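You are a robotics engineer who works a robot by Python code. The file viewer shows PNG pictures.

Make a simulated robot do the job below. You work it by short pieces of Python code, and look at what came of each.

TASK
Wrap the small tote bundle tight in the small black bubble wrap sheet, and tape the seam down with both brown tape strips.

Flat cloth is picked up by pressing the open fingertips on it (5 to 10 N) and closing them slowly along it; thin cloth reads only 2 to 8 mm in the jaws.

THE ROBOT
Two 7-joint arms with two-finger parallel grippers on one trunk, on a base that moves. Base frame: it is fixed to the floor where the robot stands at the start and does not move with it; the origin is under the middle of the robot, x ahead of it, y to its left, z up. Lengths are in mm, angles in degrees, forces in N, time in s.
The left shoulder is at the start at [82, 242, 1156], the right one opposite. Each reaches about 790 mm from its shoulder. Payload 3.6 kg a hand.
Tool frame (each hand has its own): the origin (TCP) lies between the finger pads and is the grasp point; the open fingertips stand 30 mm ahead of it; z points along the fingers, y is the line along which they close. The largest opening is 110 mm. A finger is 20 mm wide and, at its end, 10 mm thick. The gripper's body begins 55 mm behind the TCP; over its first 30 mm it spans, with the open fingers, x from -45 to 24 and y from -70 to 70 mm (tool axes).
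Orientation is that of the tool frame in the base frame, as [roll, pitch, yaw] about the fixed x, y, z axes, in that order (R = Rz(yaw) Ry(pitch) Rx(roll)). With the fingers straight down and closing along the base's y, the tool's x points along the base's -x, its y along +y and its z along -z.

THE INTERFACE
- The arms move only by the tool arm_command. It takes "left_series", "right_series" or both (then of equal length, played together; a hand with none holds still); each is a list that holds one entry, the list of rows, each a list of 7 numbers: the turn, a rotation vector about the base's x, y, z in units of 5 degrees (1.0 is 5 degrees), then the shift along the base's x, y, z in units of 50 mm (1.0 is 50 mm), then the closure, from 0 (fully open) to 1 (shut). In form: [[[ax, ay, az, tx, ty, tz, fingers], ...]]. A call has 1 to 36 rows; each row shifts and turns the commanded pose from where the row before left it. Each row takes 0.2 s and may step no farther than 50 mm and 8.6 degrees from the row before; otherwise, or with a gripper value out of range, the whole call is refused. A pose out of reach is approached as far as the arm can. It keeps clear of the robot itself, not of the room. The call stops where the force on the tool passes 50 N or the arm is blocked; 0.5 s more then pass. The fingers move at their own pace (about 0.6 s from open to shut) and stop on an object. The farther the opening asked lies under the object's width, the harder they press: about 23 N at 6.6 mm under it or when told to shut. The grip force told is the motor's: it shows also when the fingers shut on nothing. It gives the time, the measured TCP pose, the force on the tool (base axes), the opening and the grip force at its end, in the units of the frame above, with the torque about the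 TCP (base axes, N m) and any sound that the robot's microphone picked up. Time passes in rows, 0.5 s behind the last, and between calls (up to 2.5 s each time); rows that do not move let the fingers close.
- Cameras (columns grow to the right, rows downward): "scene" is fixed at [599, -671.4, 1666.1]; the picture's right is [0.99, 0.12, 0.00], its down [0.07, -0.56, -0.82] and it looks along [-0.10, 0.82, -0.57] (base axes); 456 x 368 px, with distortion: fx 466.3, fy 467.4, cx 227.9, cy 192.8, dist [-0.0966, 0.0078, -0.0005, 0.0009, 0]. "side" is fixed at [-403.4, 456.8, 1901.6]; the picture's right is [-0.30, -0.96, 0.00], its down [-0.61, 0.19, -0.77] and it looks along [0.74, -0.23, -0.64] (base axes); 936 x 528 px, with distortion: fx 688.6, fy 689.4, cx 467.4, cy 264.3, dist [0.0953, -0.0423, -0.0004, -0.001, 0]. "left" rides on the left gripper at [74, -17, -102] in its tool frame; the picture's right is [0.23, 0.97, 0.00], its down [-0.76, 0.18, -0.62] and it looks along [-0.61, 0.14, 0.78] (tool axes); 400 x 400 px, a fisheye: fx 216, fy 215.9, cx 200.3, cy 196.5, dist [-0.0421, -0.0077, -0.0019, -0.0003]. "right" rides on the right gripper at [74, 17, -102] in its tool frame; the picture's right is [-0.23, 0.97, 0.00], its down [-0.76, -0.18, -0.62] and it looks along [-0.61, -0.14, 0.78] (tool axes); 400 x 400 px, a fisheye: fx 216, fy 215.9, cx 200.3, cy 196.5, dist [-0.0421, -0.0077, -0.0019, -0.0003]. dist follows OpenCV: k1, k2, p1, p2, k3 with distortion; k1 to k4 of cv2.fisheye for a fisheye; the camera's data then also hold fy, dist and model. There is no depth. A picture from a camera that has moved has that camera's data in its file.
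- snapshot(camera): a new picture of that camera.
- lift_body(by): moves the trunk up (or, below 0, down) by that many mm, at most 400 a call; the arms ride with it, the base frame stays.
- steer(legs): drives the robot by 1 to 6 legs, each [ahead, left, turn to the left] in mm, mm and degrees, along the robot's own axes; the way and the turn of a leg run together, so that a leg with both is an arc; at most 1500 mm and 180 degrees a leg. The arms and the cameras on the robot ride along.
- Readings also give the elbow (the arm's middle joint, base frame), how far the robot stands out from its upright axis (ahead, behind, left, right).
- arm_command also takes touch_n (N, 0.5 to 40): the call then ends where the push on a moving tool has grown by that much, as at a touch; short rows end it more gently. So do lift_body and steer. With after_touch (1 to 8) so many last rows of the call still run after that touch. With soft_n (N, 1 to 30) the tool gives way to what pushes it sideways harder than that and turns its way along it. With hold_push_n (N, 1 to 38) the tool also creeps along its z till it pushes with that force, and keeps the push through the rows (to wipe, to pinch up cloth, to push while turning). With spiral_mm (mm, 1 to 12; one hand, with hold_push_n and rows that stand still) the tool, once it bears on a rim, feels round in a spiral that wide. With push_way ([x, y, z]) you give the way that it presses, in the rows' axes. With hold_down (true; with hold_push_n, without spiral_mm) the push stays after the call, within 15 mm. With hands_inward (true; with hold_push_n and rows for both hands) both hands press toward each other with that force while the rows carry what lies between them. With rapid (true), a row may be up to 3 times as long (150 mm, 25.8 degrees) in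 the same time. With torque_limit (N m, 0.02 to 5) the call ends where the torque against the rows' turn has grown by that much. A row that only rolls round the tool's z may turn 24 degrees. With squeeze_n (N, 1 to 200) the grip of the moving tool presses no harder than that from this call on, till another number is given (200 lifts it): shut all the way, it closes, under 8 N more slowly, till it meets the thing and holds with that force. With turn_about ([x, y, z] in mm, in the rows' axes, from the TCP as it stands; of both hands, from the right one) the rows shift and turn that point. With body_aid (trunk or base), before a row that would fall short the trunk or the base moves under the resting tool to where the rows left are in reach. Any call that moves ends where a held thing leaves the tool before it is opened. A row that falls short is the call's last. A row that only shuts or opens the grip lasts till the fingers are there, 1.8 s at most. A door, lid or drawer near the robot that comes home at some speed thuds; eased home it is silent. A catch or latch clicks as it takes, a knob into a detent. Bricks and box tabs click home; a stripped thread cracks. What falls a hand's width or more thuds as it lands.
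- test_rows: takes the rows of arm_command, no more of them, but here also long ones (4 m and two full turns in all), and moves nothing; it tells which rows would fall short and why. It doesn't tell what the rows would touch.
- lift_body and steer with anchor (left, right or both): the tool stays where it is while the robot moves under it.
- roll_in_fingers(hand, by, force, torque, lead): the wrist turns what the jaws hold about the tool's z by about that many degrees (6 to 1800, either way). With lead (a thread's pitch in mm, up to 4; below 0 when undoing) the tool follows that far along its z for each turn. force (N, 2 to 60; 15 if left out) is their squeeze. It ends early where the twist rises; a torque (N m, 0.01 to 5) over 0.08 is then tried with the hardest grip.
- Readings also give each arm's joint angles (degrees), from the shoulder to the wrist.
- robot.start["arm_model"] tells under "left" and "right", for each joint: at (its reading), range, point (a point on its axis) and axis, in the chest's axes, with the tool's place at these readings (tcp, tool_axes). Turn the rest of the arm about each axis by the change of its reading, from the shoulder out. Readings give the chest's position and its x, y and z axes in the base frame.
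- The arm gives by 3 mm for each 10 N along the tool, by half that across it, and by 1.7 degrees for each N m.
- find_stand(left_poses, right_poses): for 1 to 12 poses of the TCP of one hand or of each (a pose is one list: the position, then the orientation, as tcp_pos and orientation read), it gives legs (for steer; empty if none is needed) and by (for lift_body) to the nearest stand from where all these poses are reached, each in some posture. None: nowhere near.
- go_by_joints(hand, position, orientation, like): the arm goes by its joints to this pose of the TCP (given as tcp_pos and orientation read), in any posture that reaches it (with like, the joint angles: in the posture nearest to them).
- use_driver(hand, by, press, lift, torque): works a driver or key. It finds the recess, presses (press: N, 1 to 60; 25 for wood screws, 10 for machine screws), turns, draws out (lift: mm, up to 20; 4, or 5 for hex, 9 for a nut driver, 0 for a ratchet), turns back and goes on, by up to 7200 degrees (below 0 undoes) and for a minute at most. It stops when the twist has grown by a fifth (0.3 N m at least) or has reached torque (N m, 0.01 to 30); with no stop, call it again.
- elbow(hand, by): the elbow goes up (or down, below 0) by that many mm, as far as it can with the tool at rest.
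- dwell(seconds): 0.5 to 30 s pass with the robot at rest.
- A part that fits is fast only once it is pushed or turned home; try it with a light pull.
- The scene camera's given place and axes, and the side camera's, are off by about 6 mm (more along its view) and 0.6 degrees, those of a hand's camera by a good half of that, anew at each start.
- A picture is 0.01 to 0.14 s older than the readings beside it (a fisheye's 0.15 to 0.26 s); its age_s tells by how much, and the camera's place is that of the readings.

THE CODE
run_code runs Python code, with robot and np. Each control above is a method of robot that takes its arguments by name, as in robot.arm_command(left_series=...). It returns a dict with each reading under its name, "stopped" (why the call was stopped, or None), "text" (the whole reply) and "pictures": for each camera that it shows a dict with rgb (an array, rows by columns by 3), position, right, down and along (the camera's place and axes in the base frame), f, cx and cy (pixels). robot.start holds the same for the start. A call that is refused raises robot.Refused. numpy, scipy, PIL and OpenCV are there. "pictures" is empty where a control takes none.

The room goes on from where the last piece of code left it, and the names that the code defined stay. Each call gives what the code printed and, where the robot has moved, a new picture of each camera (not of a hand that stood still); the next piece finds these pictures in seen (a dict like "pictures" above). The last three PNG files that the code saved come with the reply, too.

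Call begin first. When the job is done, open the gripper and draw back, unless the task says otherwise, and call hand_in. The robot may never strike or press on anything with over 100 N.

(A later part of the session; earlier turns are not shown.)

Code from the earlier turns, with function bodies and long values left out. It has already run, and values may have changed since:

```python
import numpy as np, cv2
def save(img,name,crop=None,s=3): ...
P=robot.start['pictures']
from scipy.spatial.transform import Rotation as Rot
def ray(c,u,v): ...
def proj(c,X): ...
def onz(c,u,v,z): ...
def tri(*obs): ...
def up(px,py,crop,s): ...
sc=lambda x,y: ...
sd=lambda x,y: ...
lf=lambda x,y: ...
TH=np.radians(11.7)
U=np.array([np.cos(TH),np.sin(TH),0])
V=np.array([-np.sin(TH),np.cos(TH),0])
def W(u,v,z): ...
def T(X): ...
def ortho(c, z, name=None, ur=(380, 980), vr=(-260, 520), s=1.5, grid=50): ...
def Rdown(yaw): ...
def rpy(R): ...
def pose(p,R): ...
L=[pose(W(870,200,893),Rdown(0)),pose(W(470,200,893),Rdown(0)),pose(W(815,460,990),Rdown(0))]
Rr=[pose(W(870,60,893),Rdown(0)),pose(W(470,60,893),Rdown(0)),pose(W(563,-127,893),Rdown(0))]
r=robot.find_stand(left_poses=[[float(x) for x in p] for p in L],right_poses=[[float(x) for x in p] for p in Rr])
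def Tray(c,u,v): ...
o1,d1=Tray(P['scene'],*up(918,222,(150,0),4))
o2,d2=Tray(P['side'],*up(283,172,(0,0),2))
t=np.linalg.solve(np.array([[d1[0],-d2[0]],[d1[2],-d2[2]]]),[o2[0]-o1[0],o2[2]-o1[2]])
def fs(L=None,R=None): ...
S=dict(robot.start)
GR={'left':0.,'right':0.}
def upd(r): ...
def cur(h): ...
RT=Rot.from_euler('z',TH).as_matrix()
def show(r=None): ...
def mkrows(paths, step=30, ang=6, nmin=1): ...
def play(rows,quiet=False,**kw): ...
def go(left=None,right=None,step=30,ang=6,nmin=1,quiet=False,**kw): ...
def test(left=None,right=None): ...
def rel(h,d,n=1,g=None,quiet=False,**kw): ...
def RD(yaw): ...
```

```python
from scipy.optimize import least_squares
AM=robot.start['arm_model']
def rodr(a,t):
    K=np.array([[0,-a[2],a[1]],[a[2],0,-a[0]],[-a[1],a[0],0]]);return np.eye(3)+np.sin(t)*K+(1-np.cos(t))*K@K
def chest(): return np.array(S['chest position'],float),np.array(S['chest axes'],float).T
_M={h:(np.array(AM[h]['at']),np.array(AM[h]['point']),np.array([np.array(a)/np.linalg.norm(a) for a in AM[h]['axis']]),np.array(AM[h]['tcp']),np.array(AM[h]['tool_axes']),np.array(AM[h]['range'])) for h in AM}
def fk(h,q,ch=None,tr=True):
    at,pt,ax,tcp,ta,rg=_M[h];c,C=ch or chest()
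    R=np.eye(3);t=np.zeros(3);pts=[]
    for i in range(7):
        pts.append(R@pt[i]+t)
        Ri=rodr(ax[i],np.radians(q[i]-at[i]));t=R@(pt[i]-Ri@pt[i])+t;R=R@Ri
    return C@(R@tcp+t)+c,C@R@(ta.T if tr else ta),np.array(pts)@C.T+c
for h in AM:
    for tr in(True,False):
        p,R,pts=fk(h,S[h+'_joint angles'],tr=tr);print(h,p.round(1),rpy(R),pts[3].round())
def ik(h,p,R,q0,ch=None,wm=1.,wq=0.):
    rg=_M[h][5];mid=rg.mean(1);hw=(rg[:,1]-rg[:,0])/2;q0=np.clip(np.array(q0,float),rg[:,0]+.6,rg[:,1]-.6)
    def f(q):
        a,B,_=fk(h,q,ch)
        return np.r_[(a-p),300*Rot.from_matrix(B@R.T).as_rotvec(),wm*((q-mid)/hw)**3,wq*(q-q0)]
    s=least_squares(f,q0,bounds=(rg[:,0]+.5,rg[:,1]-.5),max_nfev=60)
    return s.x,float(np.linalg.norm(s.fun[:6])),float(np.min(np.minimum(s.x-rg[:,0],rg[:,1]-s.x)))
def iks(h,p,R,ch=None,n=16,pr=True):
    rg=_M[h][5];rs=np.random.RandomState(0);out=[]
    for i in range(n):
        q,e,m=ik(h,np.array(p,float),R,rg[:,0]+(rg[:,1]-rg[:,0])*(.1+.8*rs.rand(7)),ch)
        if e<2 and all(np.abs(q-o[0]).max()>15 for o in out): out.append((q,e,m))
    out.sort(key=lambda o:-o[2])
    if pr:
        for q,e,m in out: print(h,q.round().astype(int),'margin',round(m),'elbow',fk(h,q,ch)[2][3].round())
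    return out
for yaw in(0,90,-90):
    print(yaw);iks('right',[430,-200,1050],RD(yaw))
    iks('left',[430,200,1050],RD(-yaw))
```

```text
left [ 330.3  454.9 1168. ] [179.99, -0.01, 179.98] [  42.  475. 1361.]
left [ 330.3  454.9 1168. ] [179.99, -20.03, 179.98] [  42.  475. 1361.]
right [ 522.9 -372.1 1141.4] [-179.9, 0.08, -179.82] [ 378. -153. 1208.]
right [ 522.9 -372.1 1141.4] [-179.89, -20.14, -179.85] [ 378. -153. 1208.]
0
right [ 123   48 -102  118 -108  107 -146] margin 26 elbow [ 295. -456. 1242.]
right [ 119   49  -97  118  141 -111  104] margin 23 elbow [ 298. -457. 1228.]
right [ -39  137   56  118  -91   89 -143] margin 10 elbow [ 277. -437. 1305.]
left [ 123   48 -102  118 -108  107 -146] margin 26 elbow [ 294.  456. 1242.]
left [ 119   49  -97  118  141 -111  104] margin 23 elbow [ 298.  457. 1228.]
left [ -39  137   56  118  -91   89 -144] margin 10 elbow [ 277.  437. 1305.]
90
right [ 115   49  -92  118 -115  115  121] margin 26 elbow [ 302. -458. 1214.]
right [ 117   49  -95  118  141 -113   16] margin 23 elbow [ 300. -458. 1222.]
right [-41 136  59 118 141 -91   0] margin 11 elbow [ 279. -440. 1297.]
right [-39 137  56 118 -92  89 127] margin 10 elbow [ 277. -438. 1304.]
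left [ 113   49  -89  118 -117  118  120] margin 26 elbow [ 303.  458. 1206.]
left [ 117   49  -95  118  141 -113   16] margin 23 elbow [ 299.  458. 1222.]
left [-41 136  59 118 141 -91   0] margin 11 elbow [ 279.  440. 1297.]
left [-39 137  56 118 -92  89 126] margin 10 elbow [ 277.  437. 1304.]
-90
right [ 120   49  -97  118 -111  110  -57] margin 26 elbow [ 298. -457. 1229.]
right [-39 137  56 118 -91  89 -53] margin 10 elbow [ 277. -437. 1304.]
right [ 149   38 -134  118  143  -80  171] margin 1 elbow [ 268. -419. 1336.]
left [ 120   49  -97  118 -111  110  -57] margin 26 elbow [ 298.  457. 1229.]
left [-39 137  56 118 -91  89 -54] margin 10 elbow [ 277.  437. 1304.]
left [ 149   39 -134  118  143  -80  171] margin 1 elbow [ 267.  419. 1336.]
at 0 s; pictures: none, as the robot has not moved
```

```python
def gbj(h,p,R,like):
    try:
        r=upd(robot.go_by_joints(hand=h,position=[float(x) for x in p],orientation=rpy(R),like=[float(x) for x in like]));show(r);return r
    except robot.Refused as e: print('REFUSED',e)
def jpath(h,q1,n=8):
    q0=np.array(S[h+'_joint angles'])
    for t in np.linspace(0,1,n):
        p,R,pts=fk(h,q0+(np.array(q1)-q0)*t);print('tcp',T(p).round(),'wrist',T(pts[5]).round(),'elb',T(pts[3]).round())
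qL=ik('left',np.array([350,260,1100.]),RD(0),[119,49,-97,118,141,-111,104]);print(qL);jpath('left',qL[0])
qR=ik('right',np.array([400,-260,1100.]),RD(0),[119,49,-97,118,141,-111,104]);print(qR);jpath('right',qR[0])
```

```text
(array([ 132.94385203,   64.99907822,  -97.25338346,  131.64649263,
        156.84635334, -120.78732176,  108.84062577]), 0.006291451253096604, 7.153646663325873)
tcp [ 416.  378. 1168.] wrist [ 416.  378. 1358.] elb [ 137.  457. 1361.]
tcp [ 397.  388. 1135.] wrist [ 397.  420. 1322.] elb [ 118.  496. 1303.]
tcp [ 393.  369. 1102.] wrist [ 396.  428. 1283.] elb [ 125.  520. 1245.]
tcp [ 397.  330. 1080.] wrist [ 409.  404. 1255.] elb [ 155.  529. 1197.]
tcp [ 402.  283. 1073.] wrist [ 424.  359. 1246.] elb [ 200.  525. 1169.]
tcp [ 402.  237. 1077.] wrist [ 429.  300. 1254.] elb [ 249.  509. 1168.]
tcp [ 399.  202. 1087.] wrist [ 419.  238. 1272.] elb [ 291.  486. 1193.]
tcp [ 396.  184. 1100.] wrist [ 395.  184. 1290.] elb [ 316.  457. 1239.]
(array([ 129.87582548,   59.94623919,  -98.39793457,  121.41088932,
        152.86165517, -120.12906714,  102.74498048]), 0.004924741887458666, 11.138344825205877)
tcp [ 436. -470. 1141.] wrist [ 436. -470. 1331.] elb [ 340. -227. 1208.]
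tcp [ 309. -606. 1312.] wrist [ 328. -477. 1450.] elb [ 333. -283. 1236.]
tcp [ 160. -595. 1529.] wrist [ 240. -423. 1523.] elb [ 317. -334. 1259.]
tcp [  90. -402. 1688.] wrist [ 202. -343. 1546.] elb [ 293. -380. 1274.]
tcp [ 178. -164. 1674.] wrist [ 217. -276. 1526.] elb [ 263. -424. 1281.]
tcp [ 339.  -78. 1487.] wrist [ 266. -253. 1470.] elb [ 227. -466. 1279.]
tcp [ 407. -177. 1256.] wrist [ 317. -278. 1389.] elb [ 184. -504. 1266.]
tcp [ 339. -336. 1100.] wrist [ 339. -336. 1290.] elb [ 136. -536. 1243.]
at 0 s; pictures: none, as the robot has not moved
```

```python
pL=np.array([380,240,1050.]);qL=ik('left',pL,RD(0),[119,49,-97,118,141,-111,104]);print(qL)
gbj('left',pL,RD(0),qL[0])
pR=np.array([420,-260,1050.]);qR=ik('right',pR,RD(0),[119,49,-97,118,141,-111,104]);print(qR)
r=gbj('right',pR,RD(0),qR[0])
if r: print(r['text'])
```

```text
(array([ 121.57702995,   60.30612568,  -96.72279086,  129.56837833,
        143.0527601 , -113.1642841 ,  106.14582215]), 0.0042735038640186835, 14.43162167179699)
L uvz [ 421.2  157.  1050.1] z [-0. -0. -1.] y [ 0.2   0.98 -0.  ] F [0.3 0.3 0. ] w 110.1 gf 0.0 elb [ 345.  436. 1222.] q [ 117   60  -95  129  141 -113  106]
R uvz [ 436.  -470.8 1141.4] z [-0. -0. -1.] y [ 0.2   0.98 -0.  ] F [0.4 0.6 0.2] w 110.1 gf 0.0 elb [ 338. -227. 1207.] q [106 -21  68  82  22 154  53]
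(array([ 116.77508414,   59.42988277,  -95.96292661,  120.2729754 ,
        139.88542908, -114.30632615,   98.50959271]), 0.003195477017801216, 23.72702460176822)
STOPPED: stopped (right hand): the arm was blocked (forearm on something outside); the commanded pose is now the measured one
L uvz [ 421.7  157.  1050.1] z [-0. -0. -1.] y [ 0.2   0.98 -0.  ] F [-0.2  0.5 -0.1] w 110.1 gf 0.0 elb [ 349.  435. 1218.] q [ 118   60  -95  129  141 -114  106]
R uvz [ 537.2 -375.3 1276.9] z [0.73 0.4  0.55] y [-0.1   0.86 -0.49] F [-0.8  0.2  0.6] w 110.1 gf 0.2 elb [ 150. -507. 1036.] q [ 55  49 -25 103  -6   9  36]
time: 7.6
left_tcp_pos: [381.1, 239.3, 1050.1]
left_orientation: [-179.8, -0.2, -179.9]
left_force: [-0.3, 0.4, -0.1]
left_moment: [0.01, 0.01, 0.03]
left_grip_width: 110.1
left_gripper_force: 0.0
left_joint angles: [117.6, 60.4, -94.7, 129.3, 141.4, -113.5, 106.4]
left_elbow: [253.2, 496.6, 1217.5]
right_tcp_pos: [602.2, -258.6, 1276.9]
right_orientation: [-41.9, 42.3, -12.7]
right_force: [-0.8, 0.0, 0.6]
right_moment: [-0.01, 0.0, -0.02]
right_grip_width: 110.1
right_gripper_force: 0.2
right_joint angles: [55.3, 49.2, -25.4, 103.3, -5.8, 9.2, 35.9]
right_elbow: [250.2, -466.3, 1036.2]
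the right forearm leant on something, up to 26 N
trunk travel left (down, up): [-281.0, 482.0]
robot x, y, heading: [0.8, -0.4, -0.0]
stands out: [646.0, 271.0, 562.0, 548.0]
chest position: [61.6, 0.9, 1167.2]
chest axes: [[0.9861, 0.0002, -0.1659], [-0.0002, 1.0, -0.0001], [0.1659, 0.0001, 0.9861]]
stops so far: 1
stopped (right hand): the arm was blocked (forearm on something outside); the commanded pose is now the measured one
at 8 s; pictures: scene, right, left, side
```

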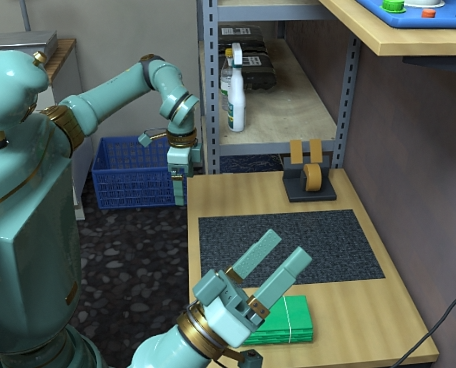

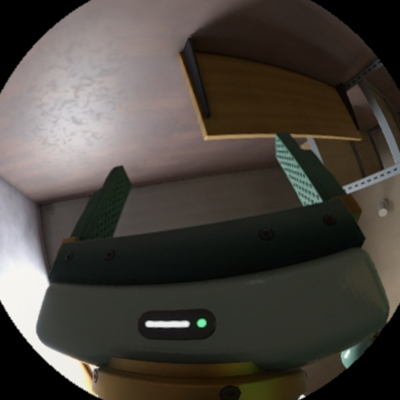

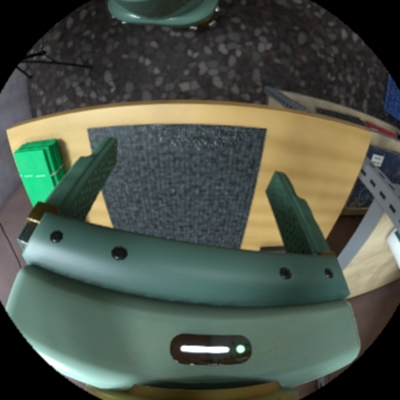

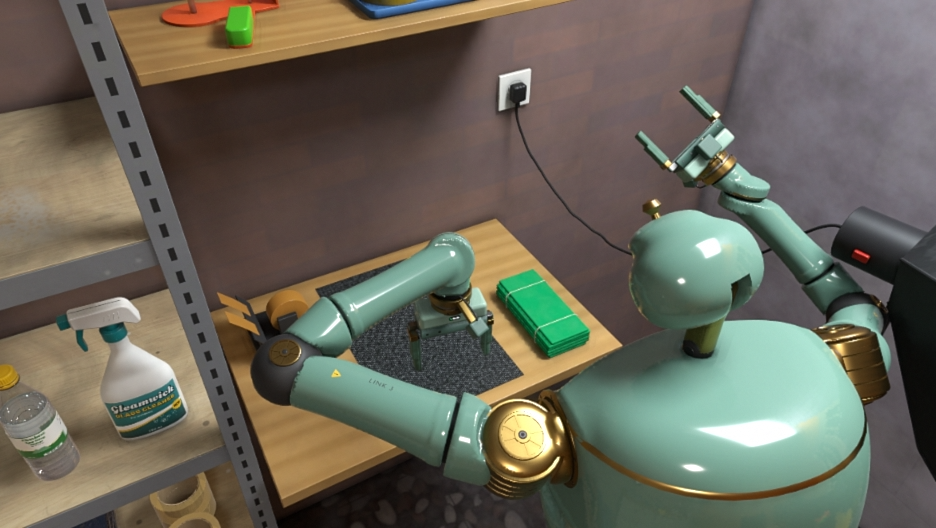

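```python
save(P['right']['rgb'],'a.png',(0,0,400,260),3)
save(np.concatenate([P['side']['rgb'][60:528,560:936],seen['side']['rgb'][60:528,560:936]],1),'b.png',None,2)
g=lambda im:(255*(im/255.)**.55).astype(np.uint8)
save(np.concatenate([g(P['left']['rgb'][0:200,0:200]),g(seen['left']['rgb'][0:200,0:200])],1),'c.png',None,4)
P1=dict(seen)
print(fk('right',S['right_joint angles'])[2].round())
```

```text
[[  81. -173. 1164.]
 [  81. -241. 1164.]
 [ 125. -312. 1122.]
 [ 252. -469. 1034.]
 [ 339. -447. 1072.]
 [ 482. -360. 1172.]
 [ 517. -330. 1203.]]
at 8 s; pictures: a.png, b.png, c.png
```

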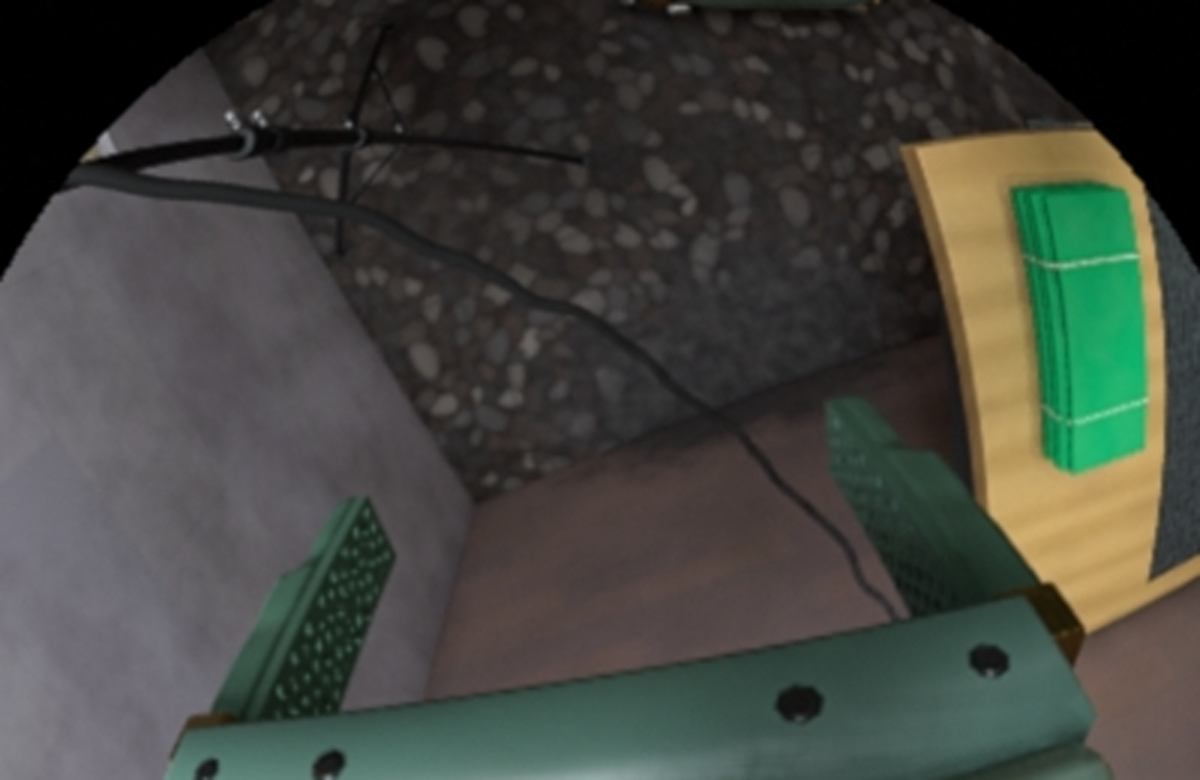

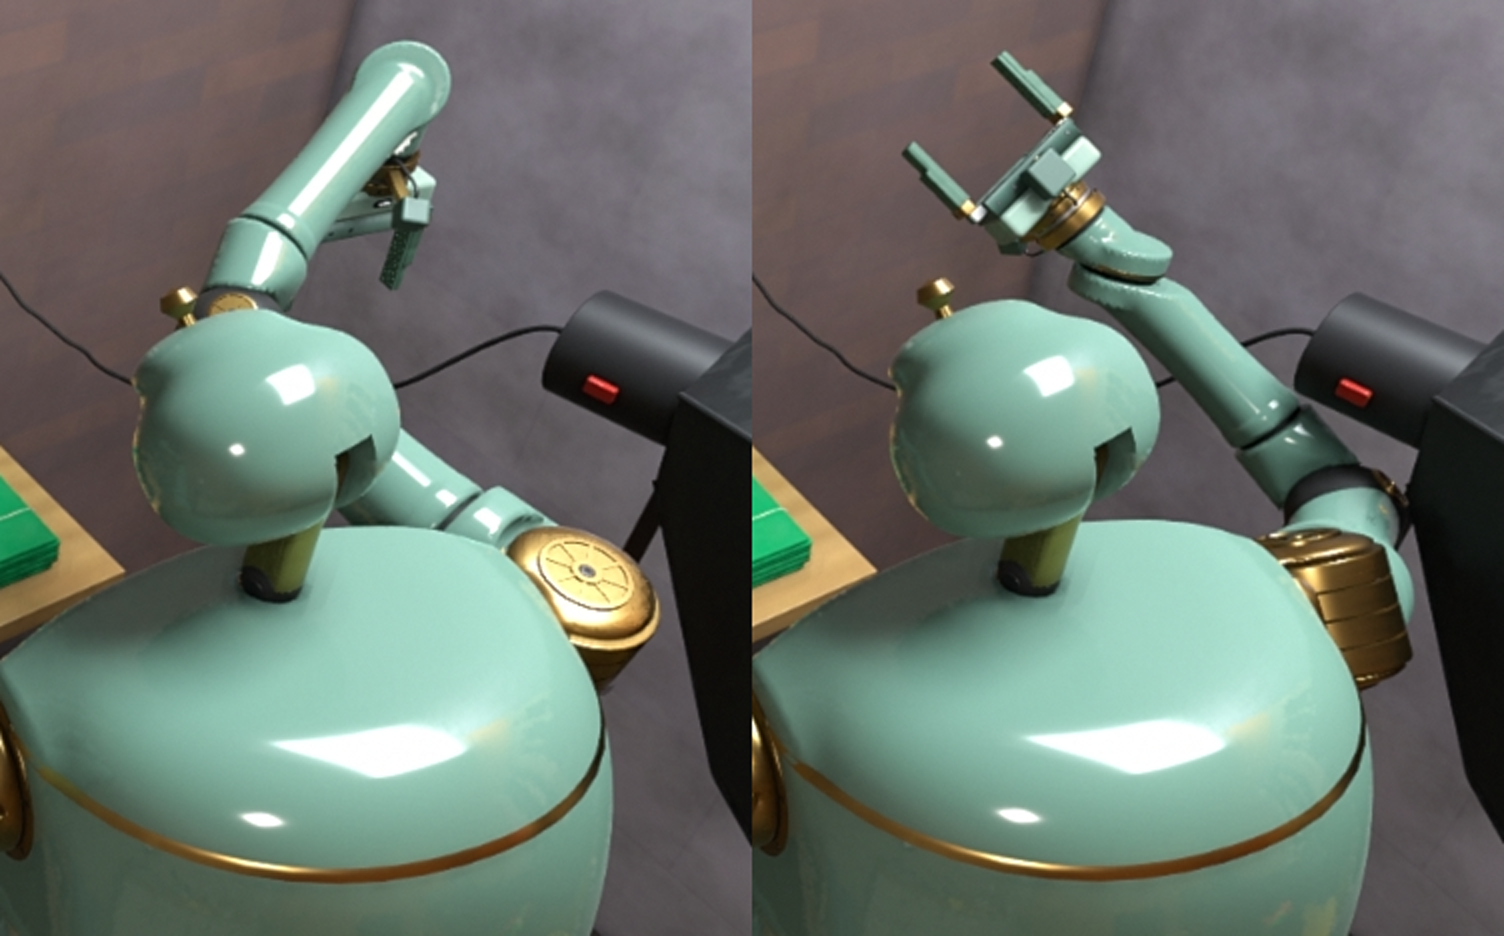

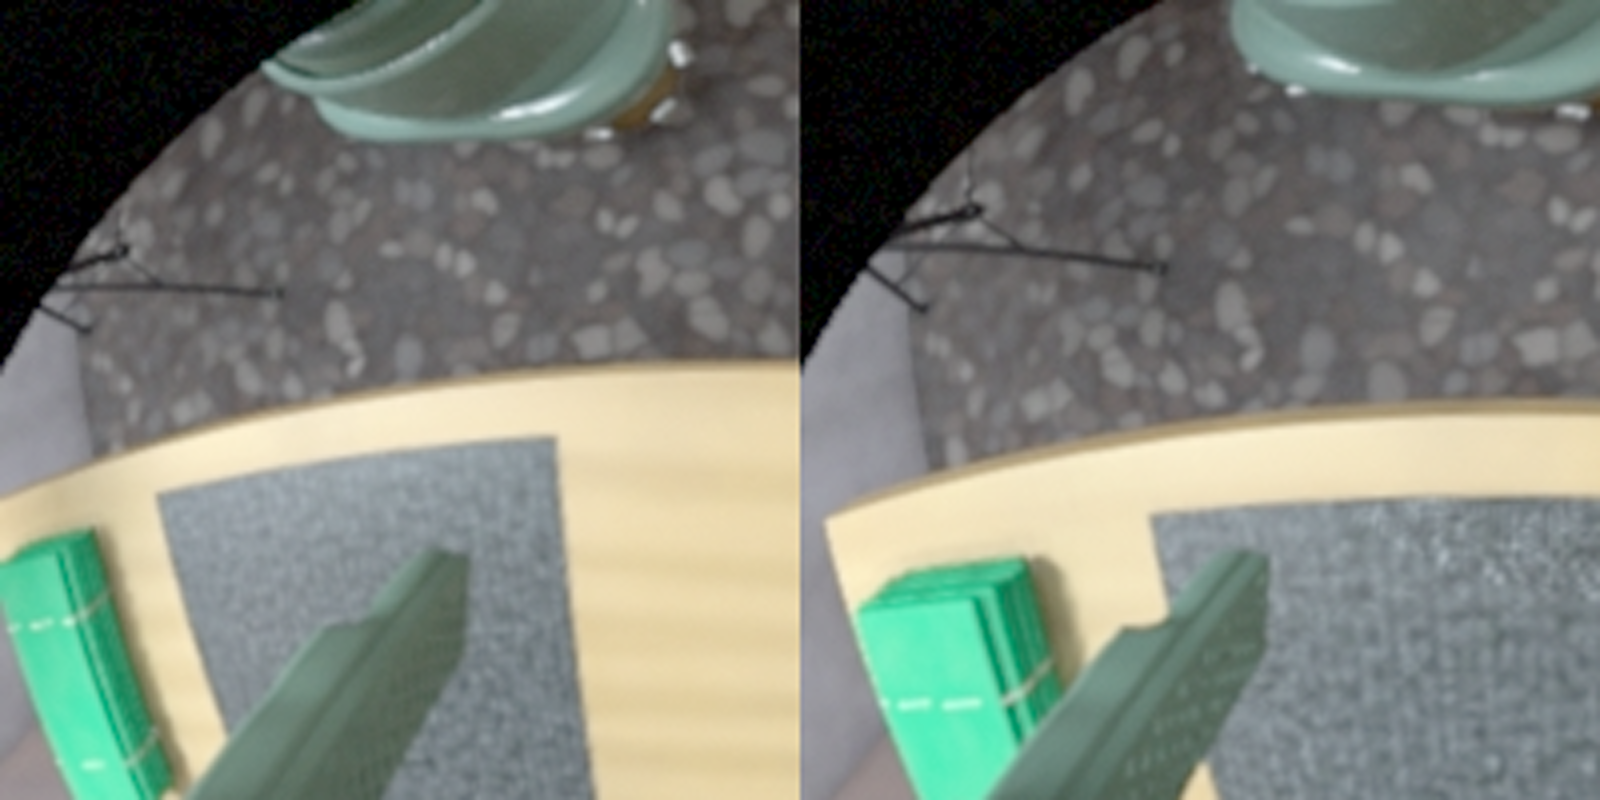

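```python
print('cable end at lamp',tri((P['side'],838,224),(P['right'],23,59)))
print('tripod foot',onz(P['right'],194,53,0),onz(P['left'],70,73,0),onz(P1['left'],91,67,0))
a=cv2.cvtColor(P['side']['rgb'],cv2.COLOR_RGB2GRAY).astype(np.float32);b=cv2.cvtColor(P1['side']['rgb'],cv2.COLOR_RGB2GRAY).astype(np.float32)
print('lamp shift px',cv2.phaseCorrelate(a[198:262,845:936].copy(),b[198:262,845:936].copy()))
r=upd(robot.steer(legs=[[-20,110,0]]));print(r['text'])
```

```text
cable end at lamp (array([ 389.3, -485.5, 1127.1]), [16.4, 16.4])
tripod foot [ 434.74069323 -387.15006265    0.        ] [ 4.43457170e+02 -3.75438545e+02  2.27373675e-13] [ 438.43798401 -374.88181351    0.        ]
lamp shift px ((0.39402723940979456, 1.349181120885536), 0.9927326925098896)
time: 10.1
left_tcp_pos: [360.8, 349.7, 1049.6]
left_orientation: [-179.9, -0.2, -180.0]
left_force: [-0.4, 0.1, 0.4]
left_moment: [-0.01, 0.02, -0.02]
left_grip_width: 110.1
left_gripper_force: 0.1
left_joint angles: [117.6, 60.4, -94.7, 129.3, 141.4, -113.5, 106.3]
left_elbow: [231.0, 605.6, 1219.5]
right_tcp_pos: [582.4, -150.4, 1276.8]
right_orientation: [-41.7, 42.3, -12.6]
right_force: [0.1, 0.4, -0.6]
right_moment: [0.01, -0.01, 0.0]
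right_grip_width: 110.1
right_gripper_force: 0.1
right_joint angles: [55.4, 49.2, -25.4, 103.0, -5.8, 9.5, 35.9]
right_elbow: [228.5, -360.3, 1037.5]
the right forearm leant on something, up to 5 N
trunk travel left (down, up): [-281.0, 482.0]
robot x, y, heading: [-21.0, 108.0, -0.3]
stands out: [646.0, 294.0, 561.0, 548.0]
chest position: [41.2, 109.5, 1167.1]
chest axes: [[0.9862, -0.0015, -0.1656], [0.0016, 1.0, 0.0004], [0.1656, -0.0007, 0.9862]]
stops so far: 1
at 10 s; pictures: scene, right, left, side
```

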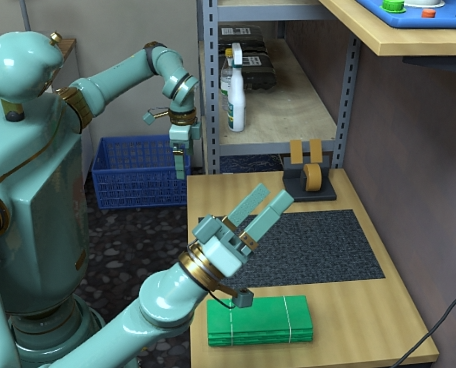

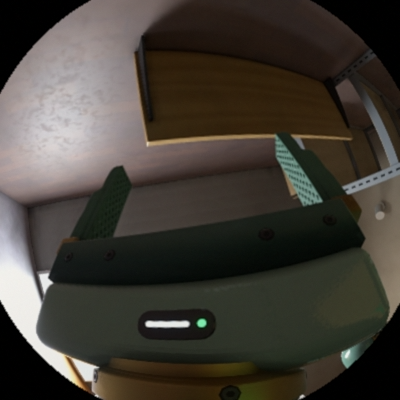

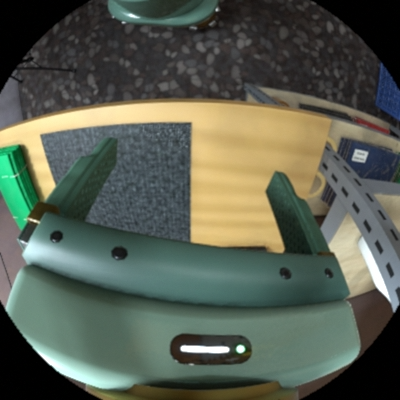

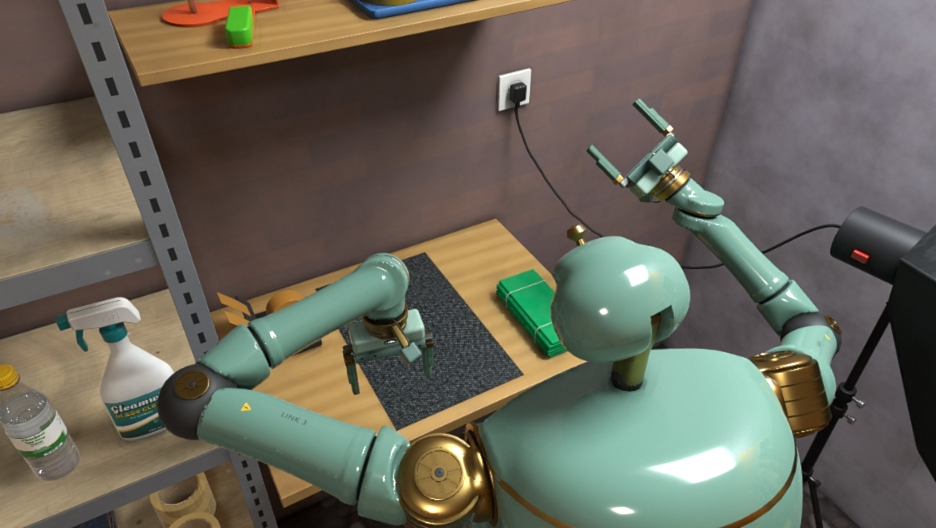

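```python
def drive_to(u,v,hd=11.7,**kw):
    x,y,h=S['robot x, y, heading'];tgt=W(u,v,0)[:2]-np.array([x,y]);a=np.radians(h)
    d=np.array([[np.cos(a),np.sin(a)],[-np.sin(a),np.cos(a)]])@tgt
    legs=[]
    if np.linalg.norm(d)>2: legs.append([float(d[0]),float(d[1]),0.])
    if abs(hd-h)>.6: legs.append([0.,0.,float(hd-h)])
    r=upd(robot.steer(legs=legs,**kw));show(r);x,y,h=S['robot x, y, heading'];print('base',T([x,y,0]),h,'chest',T(S['chest position']))
    for l in r['text'].split('\n'):
        if 'lean' in l or 'bump' in l: print(l)
    return r
drive_to(-10,150)
pR=W(400,-90,1060);qR=ik('right',pR,Rdown(0),[119,49,-97,118,141,-111,104]);print(qR);jpath('right',qR[0])
iks('right',pR,Rdown(0))
```

```text
L uvz [ 371.4  392.6 1050.4] z [-0. -0. -1.] y [-0.01  1.   -0.  ] F [ 0.2 -0.8 -0.9] w 110.1 gf 0.1 elb [ 239.  653. 1216.] q [ 118   60  -95  129  141 -114  106]
R uvz [ 595.1 -103.3 1276.7] z [0.63 0.54 0.55] y [-0.28  0.82 -0.49] F [ 0.2 -0.1 -0.6] w 110.1 gf 0.0 elb [ 246. -315. 1036.] q [ 55  49 -25 103  -6  10  36]
base [ -9.5 150.9   0. ] 12.1 chest [  51.8  152.  1168.1]
(array([ 119.84888069,   58.02688015,  -96.86371457,  122.94254783,
        142.14975077, -113.78309029,  102.45965399]), 0.003455392526731431, 21.057452167505502)
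tcp [ 595. -104. 1278.] wrist [ 475. -208. 1173.] elb [ 245. -317. 1035.]
tcp [ 612.  -77. 1282.] wrist [ 471. -173. 1199.] elb [ 261. -318. 1063.]
tcp [ 621.  -46. 1257.] wrist [ 463. -144. 1218.] elb [ 271. -321. 1092.]
tcp [ 612.  -22. 1211.] wrist [ 451. -120. 1232.] elb [ 277. -323. 1122.]
tcp [ 581.  -12. 1156.] wrist [ 439. -104. 1242.] elb [ 277. -326. 1151.]
tcp [ 530.  -22. 1105.] wrist [ 426.  -94. 1247.] elb [ 273. -330. 1178.]
tcp [ 466.  -51. 1071.] wrist [ 413.  -89. 1250.] elb [ 265. -334. 1204.]
tcp [ 400.  -90. 1060.] wrist [ 400.  -90. 1250.] elb [ 253. -338. 1228.]
right [ 120   58  -97  123  142 -114  102] margin 21 elbow [ 316. -280. 1227.]
right [ 124   58 -102  123 -110  110 -151] margin 21 elbow [ 313. -280. 1238.]
right [ -31  130   48  123  -91   89 -148] margin 17 elbow [ 289. -262. 1316.]
at 12 s; pictures: scene, right, left, side
```

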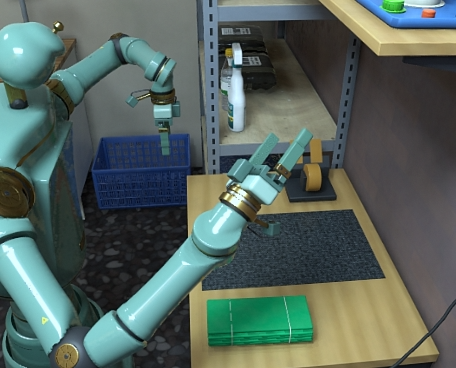

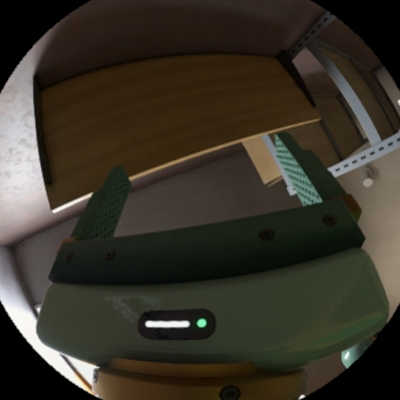

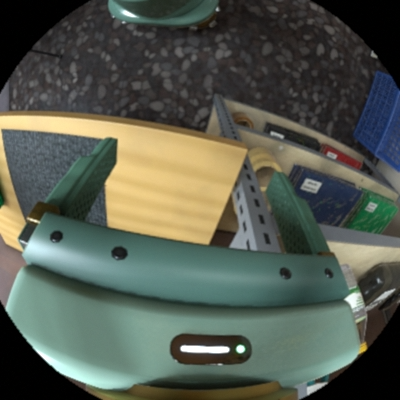

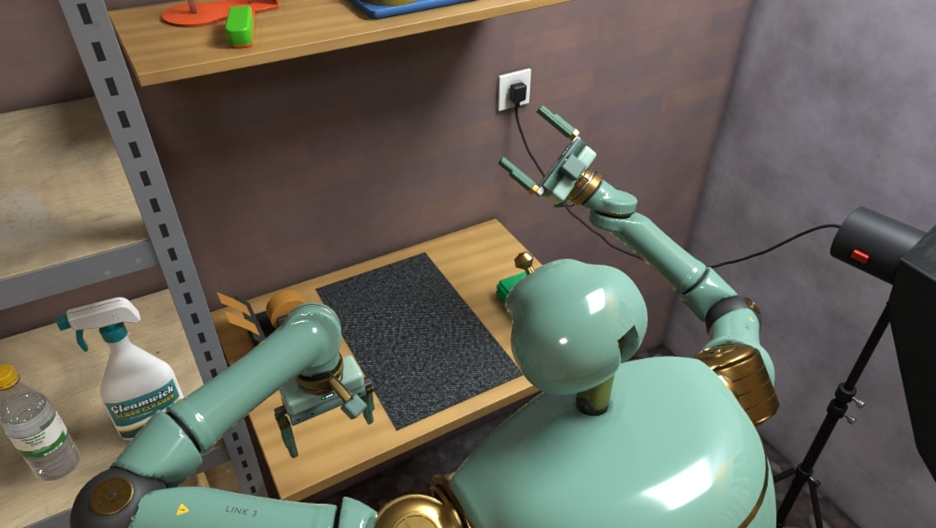

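```python
r=gbj('right',pR,Rdown(0),qR[0])
if r: print([l for l in r['text'].split('\n') if 'lean' in l or 'stop' in l or 'stands' in l])
```

```text
L uvz [ 371.7  393.  1050.4] z [-0. -0. -1.] y [-0.01  1.   -0.  ] F [0.2 0.2 0. ] w 110.1 gf 0.2 elb [ 242.  651. 1216.] q [ 118   60  -95  129  142 -114  107]
R uvz [ 399.9  -88.9 1061. ] z [ 0.  0. -1.] y [0. 1. 0.] F [0.2 0.8 0.6] w 110.1 gf 0.1 elb [ 256. -336. 1226.] q [ 121   58  -97  123  142 -113  103]
['stands out: [461.0, 297.0, 562.0, 556.0]', 'stops so far: 1']
at 16 s; pictures: scene, right, side
```

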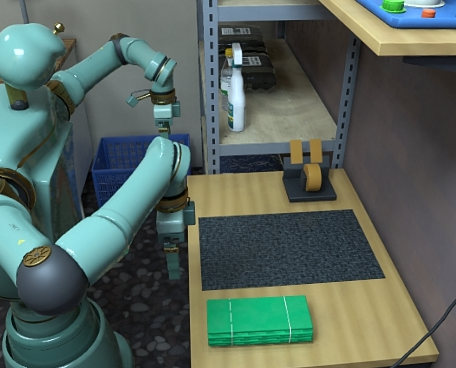

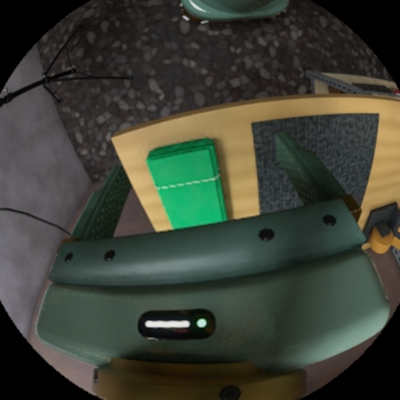

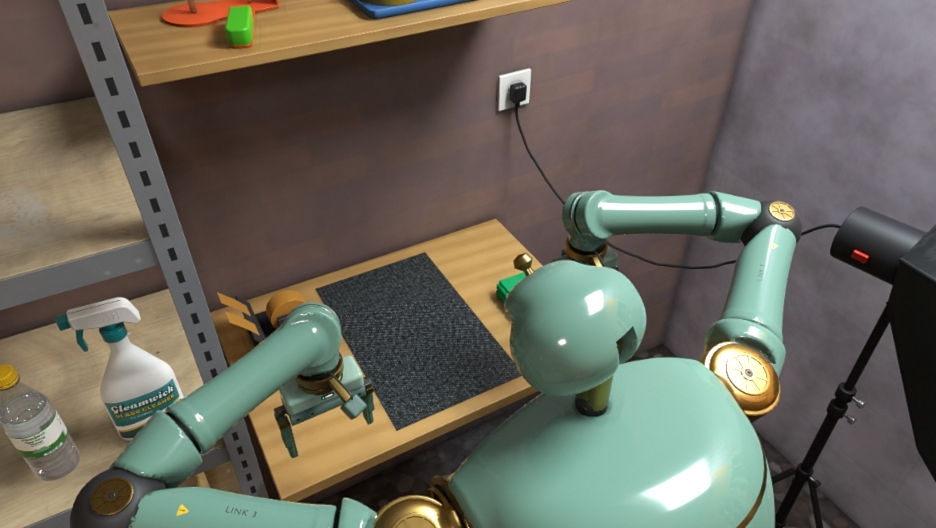

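```python
def clear():
    # distances of arm links to rack post / lamp
    for h in('left','right'):
        p,R,pts=fk(h,S[h+'_joint angles']);seg=[T(pts[1]),T(pts[3]),T(pts[5]),T(p)]
        X=np.concatenate([np.linspace(seg[i],seg[i+1],20) for i in range(3)])
        if h=='left':
            d=np.hypot(np.maximum(0,np.maximum(483-X[:,0],X[:,0]-526)),np.maximum(0,np.maximum(503-X[:,1],X[:,1]-545)));print(' post dist (axis)',d.min().round())
        else: print(' right min v',X[:,1].min().round())
go(left=(W(400,330,1060),Rdown(0)),right=(W(420,-20,1060),Rdown(0)))
drive_to(75,60);clear()
```

```text
L uvz [ 397.8  331.  1059.6] z [-0.01 -0.   -1.  ] y [ 0.  1. -0.] F [ 0.5 -0.6  1.1] w 110.1 gf 0.0 elb [ 291.  600. 1236.] q [ 118   46  -94  122  142 -111  110]
R uvz [ 420.5  -19.7 1057.7] z [-0.01  0.   -1.  ] y [0. 1. 0.] F [ 0.3 -0.2  0.4] w 110.1 gf 0.0 elb [ 305. -284. 1244.] q [ 120   44  -97  117  141 -109  107]
L uvz [ 483.9  240.3 1060.6] z [-0.01 -0.   -1.  ] y [-0.  1. -0.] F [1.  0.2 0.3] w 110.1 gf 0.2 elb [ 379.  508. 1236.] q [ 118   46  -94  122  142 -111  110]
R uvz [ 507.7 -109.5 1058.3] z [-0.01  0.   -1.  ] y [0. 1. 0.] F [-0.1 -0.5  0.4] w 110.1 gf 0.1 elb [ 392. -375. 1242.] q [ 120   44  -97  117  141 -109  107]
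base [79.  58.4  0. ] 12.2 chest [ 138.7   60.5 1166.2]
 post dist (axis) 95.0
 right min v -376.0
at 19 s; pictures: scene, right, left, side
```

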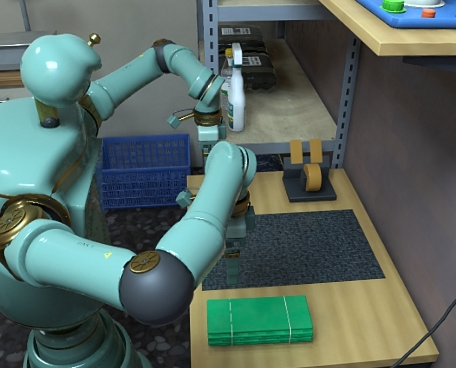

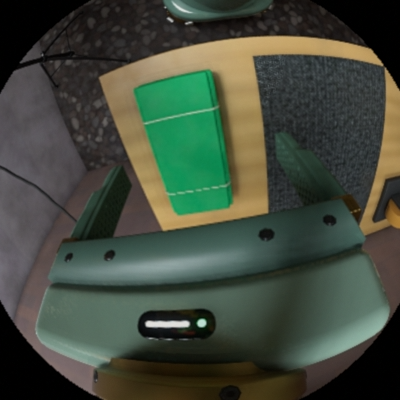

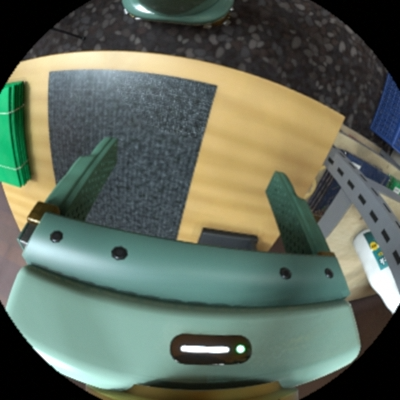

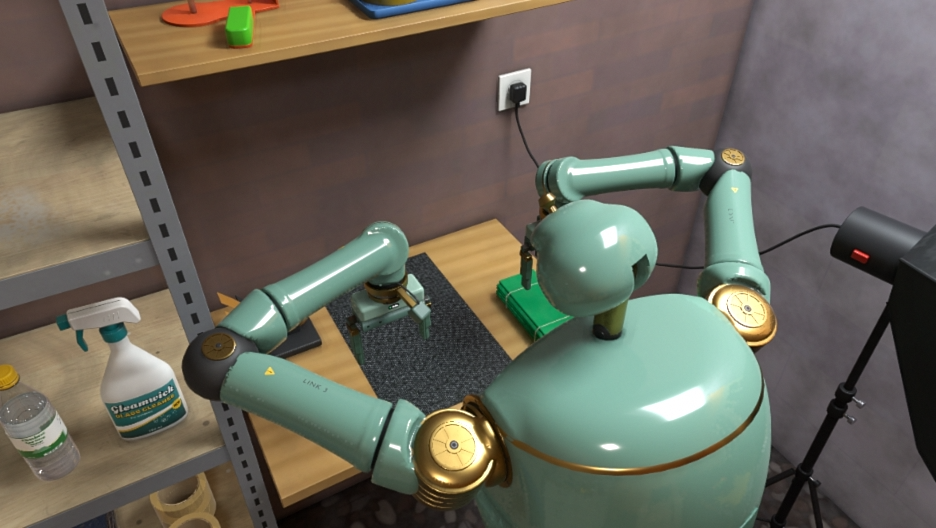

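```python
def nz(a): a=np.array(a,float);return a/np.linalg.norm(a)
def Rzx(z,x):
    z=nz(W(*z));x=W(*x);x=nz(x-(x@z)*z);return np.stack([x,np.cross(z,x),z],1)
def Rzy(z,y):
    z=nz(W(*z));y=W(*y);y=nz(y-(y@z)*z);return np.stack([np.cross(y,z),y,z],1)
def postd(pts,p):
    seg=[T(pts[1]),T(pts[3]),T(pts[5]),T(p)]
    X=np.concatenate([np.linspace(seg[i],seg[i+1],20) for i in range(3)])
    return np.hypot(np.maximum(0,np.maximum(483-X[:,0],X[:,0]-526)),np.maximum(0,np.maximum(503-X[:,1],X[:,1]-545))).min()
def sim(h,wps,n=4,ch=None,q=None,last=True):
    q=np.array(S[h+'_joint angles'] if q is None else q,float);p0,R0,_=fk(h,q,ch)
    for w in wps:
        p1=p0 if w[0] is None else np.array(w[0]);R1=R0 if w[1] is None else w[1];rv=Rot.from_matrix(R1@R0.T).as_rotvec();E=0;Mn=999;D=999
        for t in np.linspace(0,1,n+1)[1:]:
            q,e,m=ik(h,p0+(p1-p0)*t,Rot.from_rotvec(rv*t).as_matrix()@R0,q,ch,wm=1,wq=.01)
            p,_,pts=fk(h,q,ch);E=max(E,e);Mn=min(Mn,m);D=min(D,postd(pts,p))
        print(h[0],T(p1).round(),'err',round(E,1),'margin',round(Mn),'post',round(D),'elb',T(pts[3]).round(),'wrist',T(pts[5]).round(),q.round().astype(int));p0,R0=p1,R1
    return q
wp=[(W(640,300,1060),Rdown(0)),(W(735,385,1040),Rzx((.35,.3,-.85),(-1,-.5,0)))]
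sim('left',wp);test(left=wp)
ortho(seen['right'],906,'a.png',ur=(420,720),vr=(-240,-20),s=3,grid=20)
ortho(seen['left'],863,'b.png',ur=(400,720),vr=(-40,320),s=3,grid=20);
```

```text
l [ 640.  300. 1060.] err 0.0 margin 23 post 65 elb [ 412.  475. 1214.] wrist [ 640.  300. 1250.] [ 111   38  -92   82  138 -119   84]
l [ 735.  385. 1040.] err 0.0 margin 36 post 59 elb [ 418.  473. 1177.] wrist [ 666.  326. 1207.] [ 102   38  -86   75   97 -108   95]
every row is in reach
at 19 s; pictures: scene, side, a.png, b.png
```

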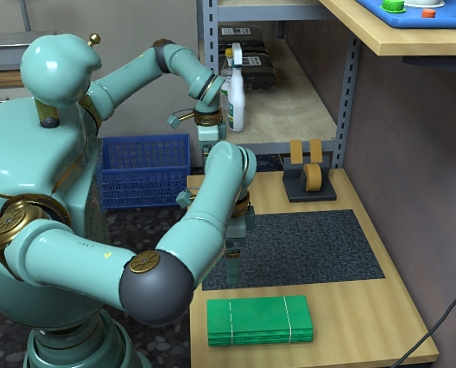

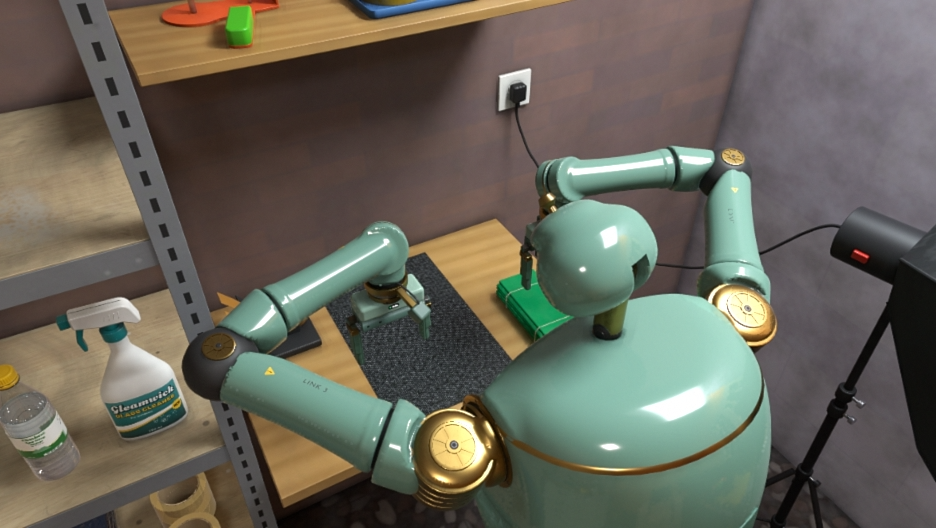

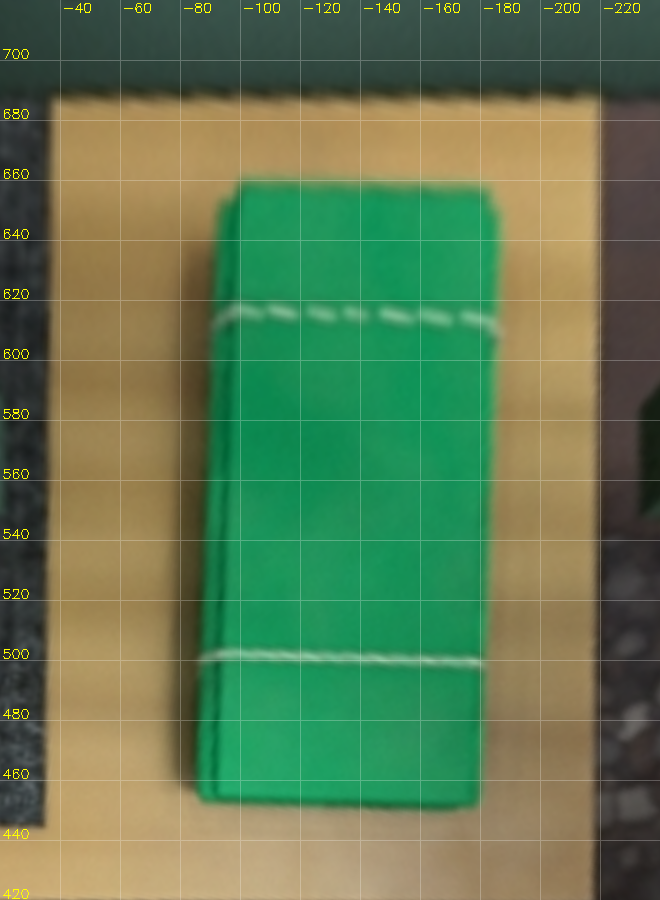

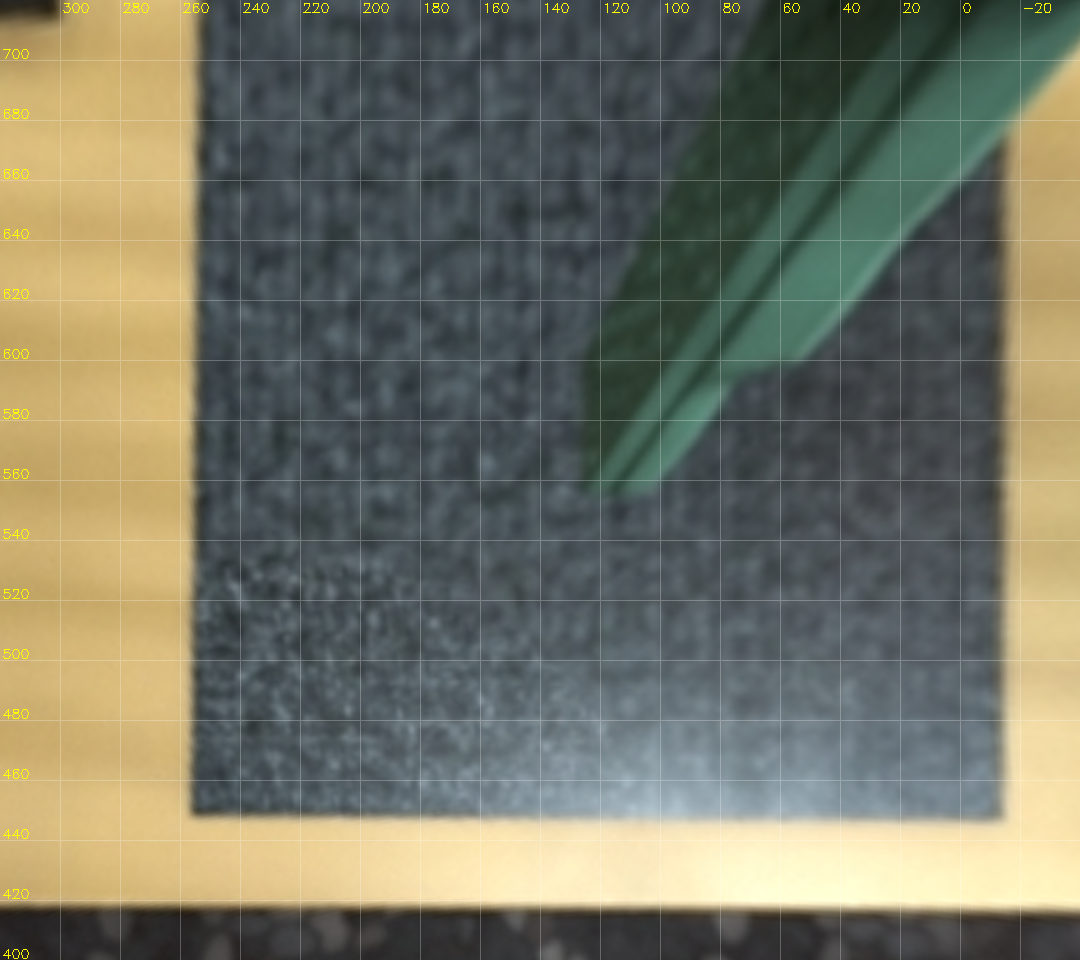

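```python
go(left=(W(480,320,930),Rdown(0),0.6),right=(W(556,-133,990),Rdown(-2)));clear()
r=rel('left',(0,0,-60),n=24,touch_n=4);print(r['text'][:600])
```

```text
L uvz [478.7 320.7 928.2] z [ 0.  0. -1.] y [0. 1. 0.] F [-0.3 -0.   0. ] w 44.0 gf 0.2 elb [ 329.  567. 1149.] q [  99   62  -97  127  117 -102   96]
R uvz [ 555.8 -135.1  990.2] z [ 0. -0. -1.] y [ 0.04  1.   -0.  ] F [ 0.2 -0.  -0.4] w 110.1 gf 0.0 elb [ 400. -380. 1192.] q [ 110   45  -98  109  129 -105   99]
 post dist (axis) 100.0
 right min v -380.0
STOPPED: stopped in row 22 (left hand): the force on the tool changed by as much as was asked; the commanded pose now lies on the row's line, as far along as the tool got
L uvz [480.  319.  879.7] z [ 0.  0. -1.] y [0. 1. 0.] F [-0.1  1.8  2.9] w 43.7 gf 0.1 elb [ 334.  563. 1125.] q [ 92  60 -98 124 107 -96  94]
R uvz [ 555.6 -135.2  990.3] z [ 0. -0. -1.] y [ 0.04  1.   -0.  ] F [ 0.5 -0.8  0.5] w 110.1 gf 0.0 elb [ 400. -380. 1192.] q [ 110   45  -98  109  129 -105   99]
time: 26.6
left_tcp_pos: [405.3, 409.7, 879.7]
left_orientation: [179.9, 0.0, -168.5]
left_force: [-0.5, 1.7, 2.9]
left_moment: [-0.08, 0.0, -0.01]
left_grip_width: 43.7
left_gripper_force: 0.1
left_joint angles: [91.9, 60.5, -97.9, 124.3, 107.2, -96.1, 93.7]
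left_elbow: [212.7, 619.1, 1125.4]
right_tcp_pos: [571.5, -19.7, 990.3]
right_orientation: [-180.0, 0.2, -170.4]
right_force: [0.7, -0.7, 0.5]
right_moment: [0.02, 0.05, 0.0]
right_grip_width: 110.1
right_gripper_force: 0.0
right_joint angles: [109.9, 45.1, -98.0, 109.1, 129.3, -105.1, 98.9]
right_elbow: [468.8, -291.5, 1191.5]
left joint
at 27 s; pictures: scene, right, left, side
```

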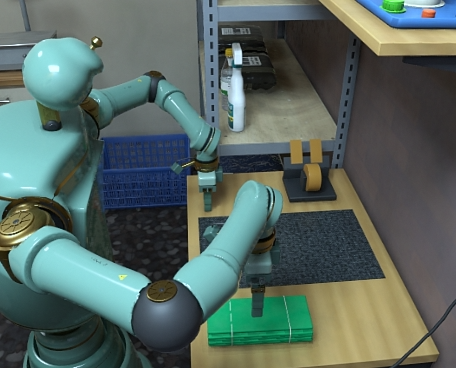

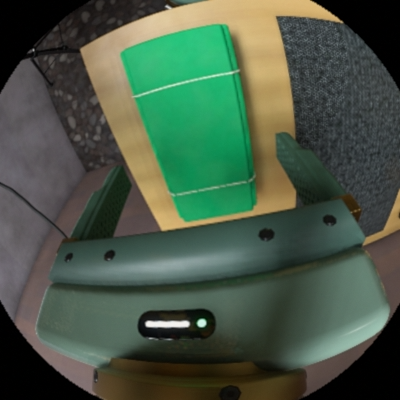

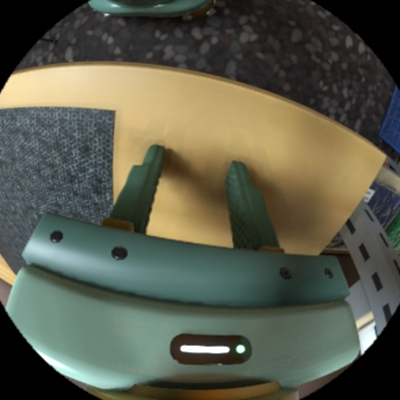

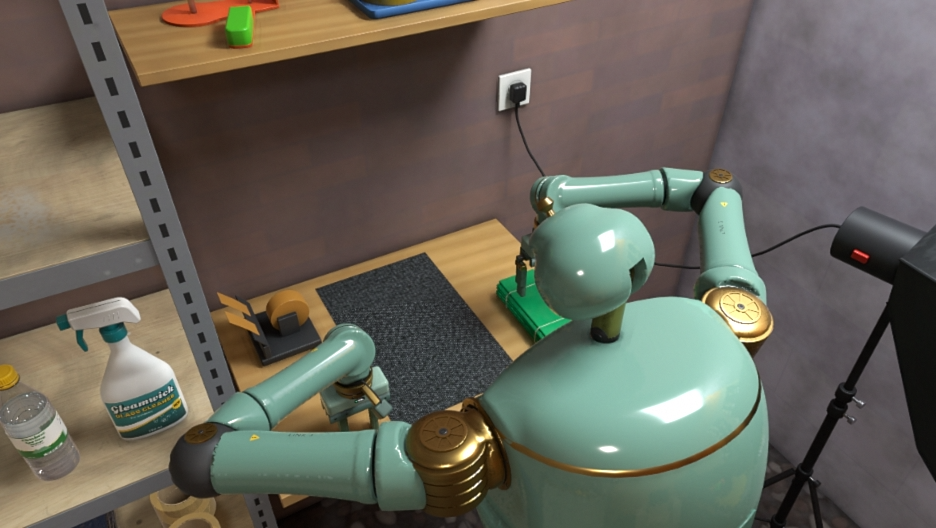

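```python
ZT=850
P2=dict(seen)
ortho(seen['right'],893,'a.png',ur=(420,720),vr=(-240,-20),s=3,grid=20)
ortho(seen['left'],851,'b.png',ur=(400,620),vr=(120,400),s=4,grid=20)
go(left=[(W(480,320,900),None),(W(490,200,900),None)],quiet=True)
r=rel('left',(0,0,-26),n=13,touch_n=4)
```

```text
STOPPED: stopped in row 11 (left hand): the force on the tool changed by as much as was asked; the commanded pose now lies on the row's line, as far along as the tool got
L uvz [490.5 199.6 882.6] z [ 0. -0. -1.] y [0. 1. 0.] F [-0.6 -0.1  1.1] w 44.3 gf 0.0 elb [ 418.  476. 1122.] q [ 94  38 -99 119 109 -97 111]
R uvz [ 555.6 -135.2  990.3] z [ 0. -0. -1.] y [ 0.04  1.   -0.  ] F [0.7 0.1 0.3] w 110.1 gf 0.0 elb [ 400. -380. 1192.] q [ 110   45  -98  109  129 -105   99]
at 31 s; pictures: scene, left, side, a.png, b.png
```

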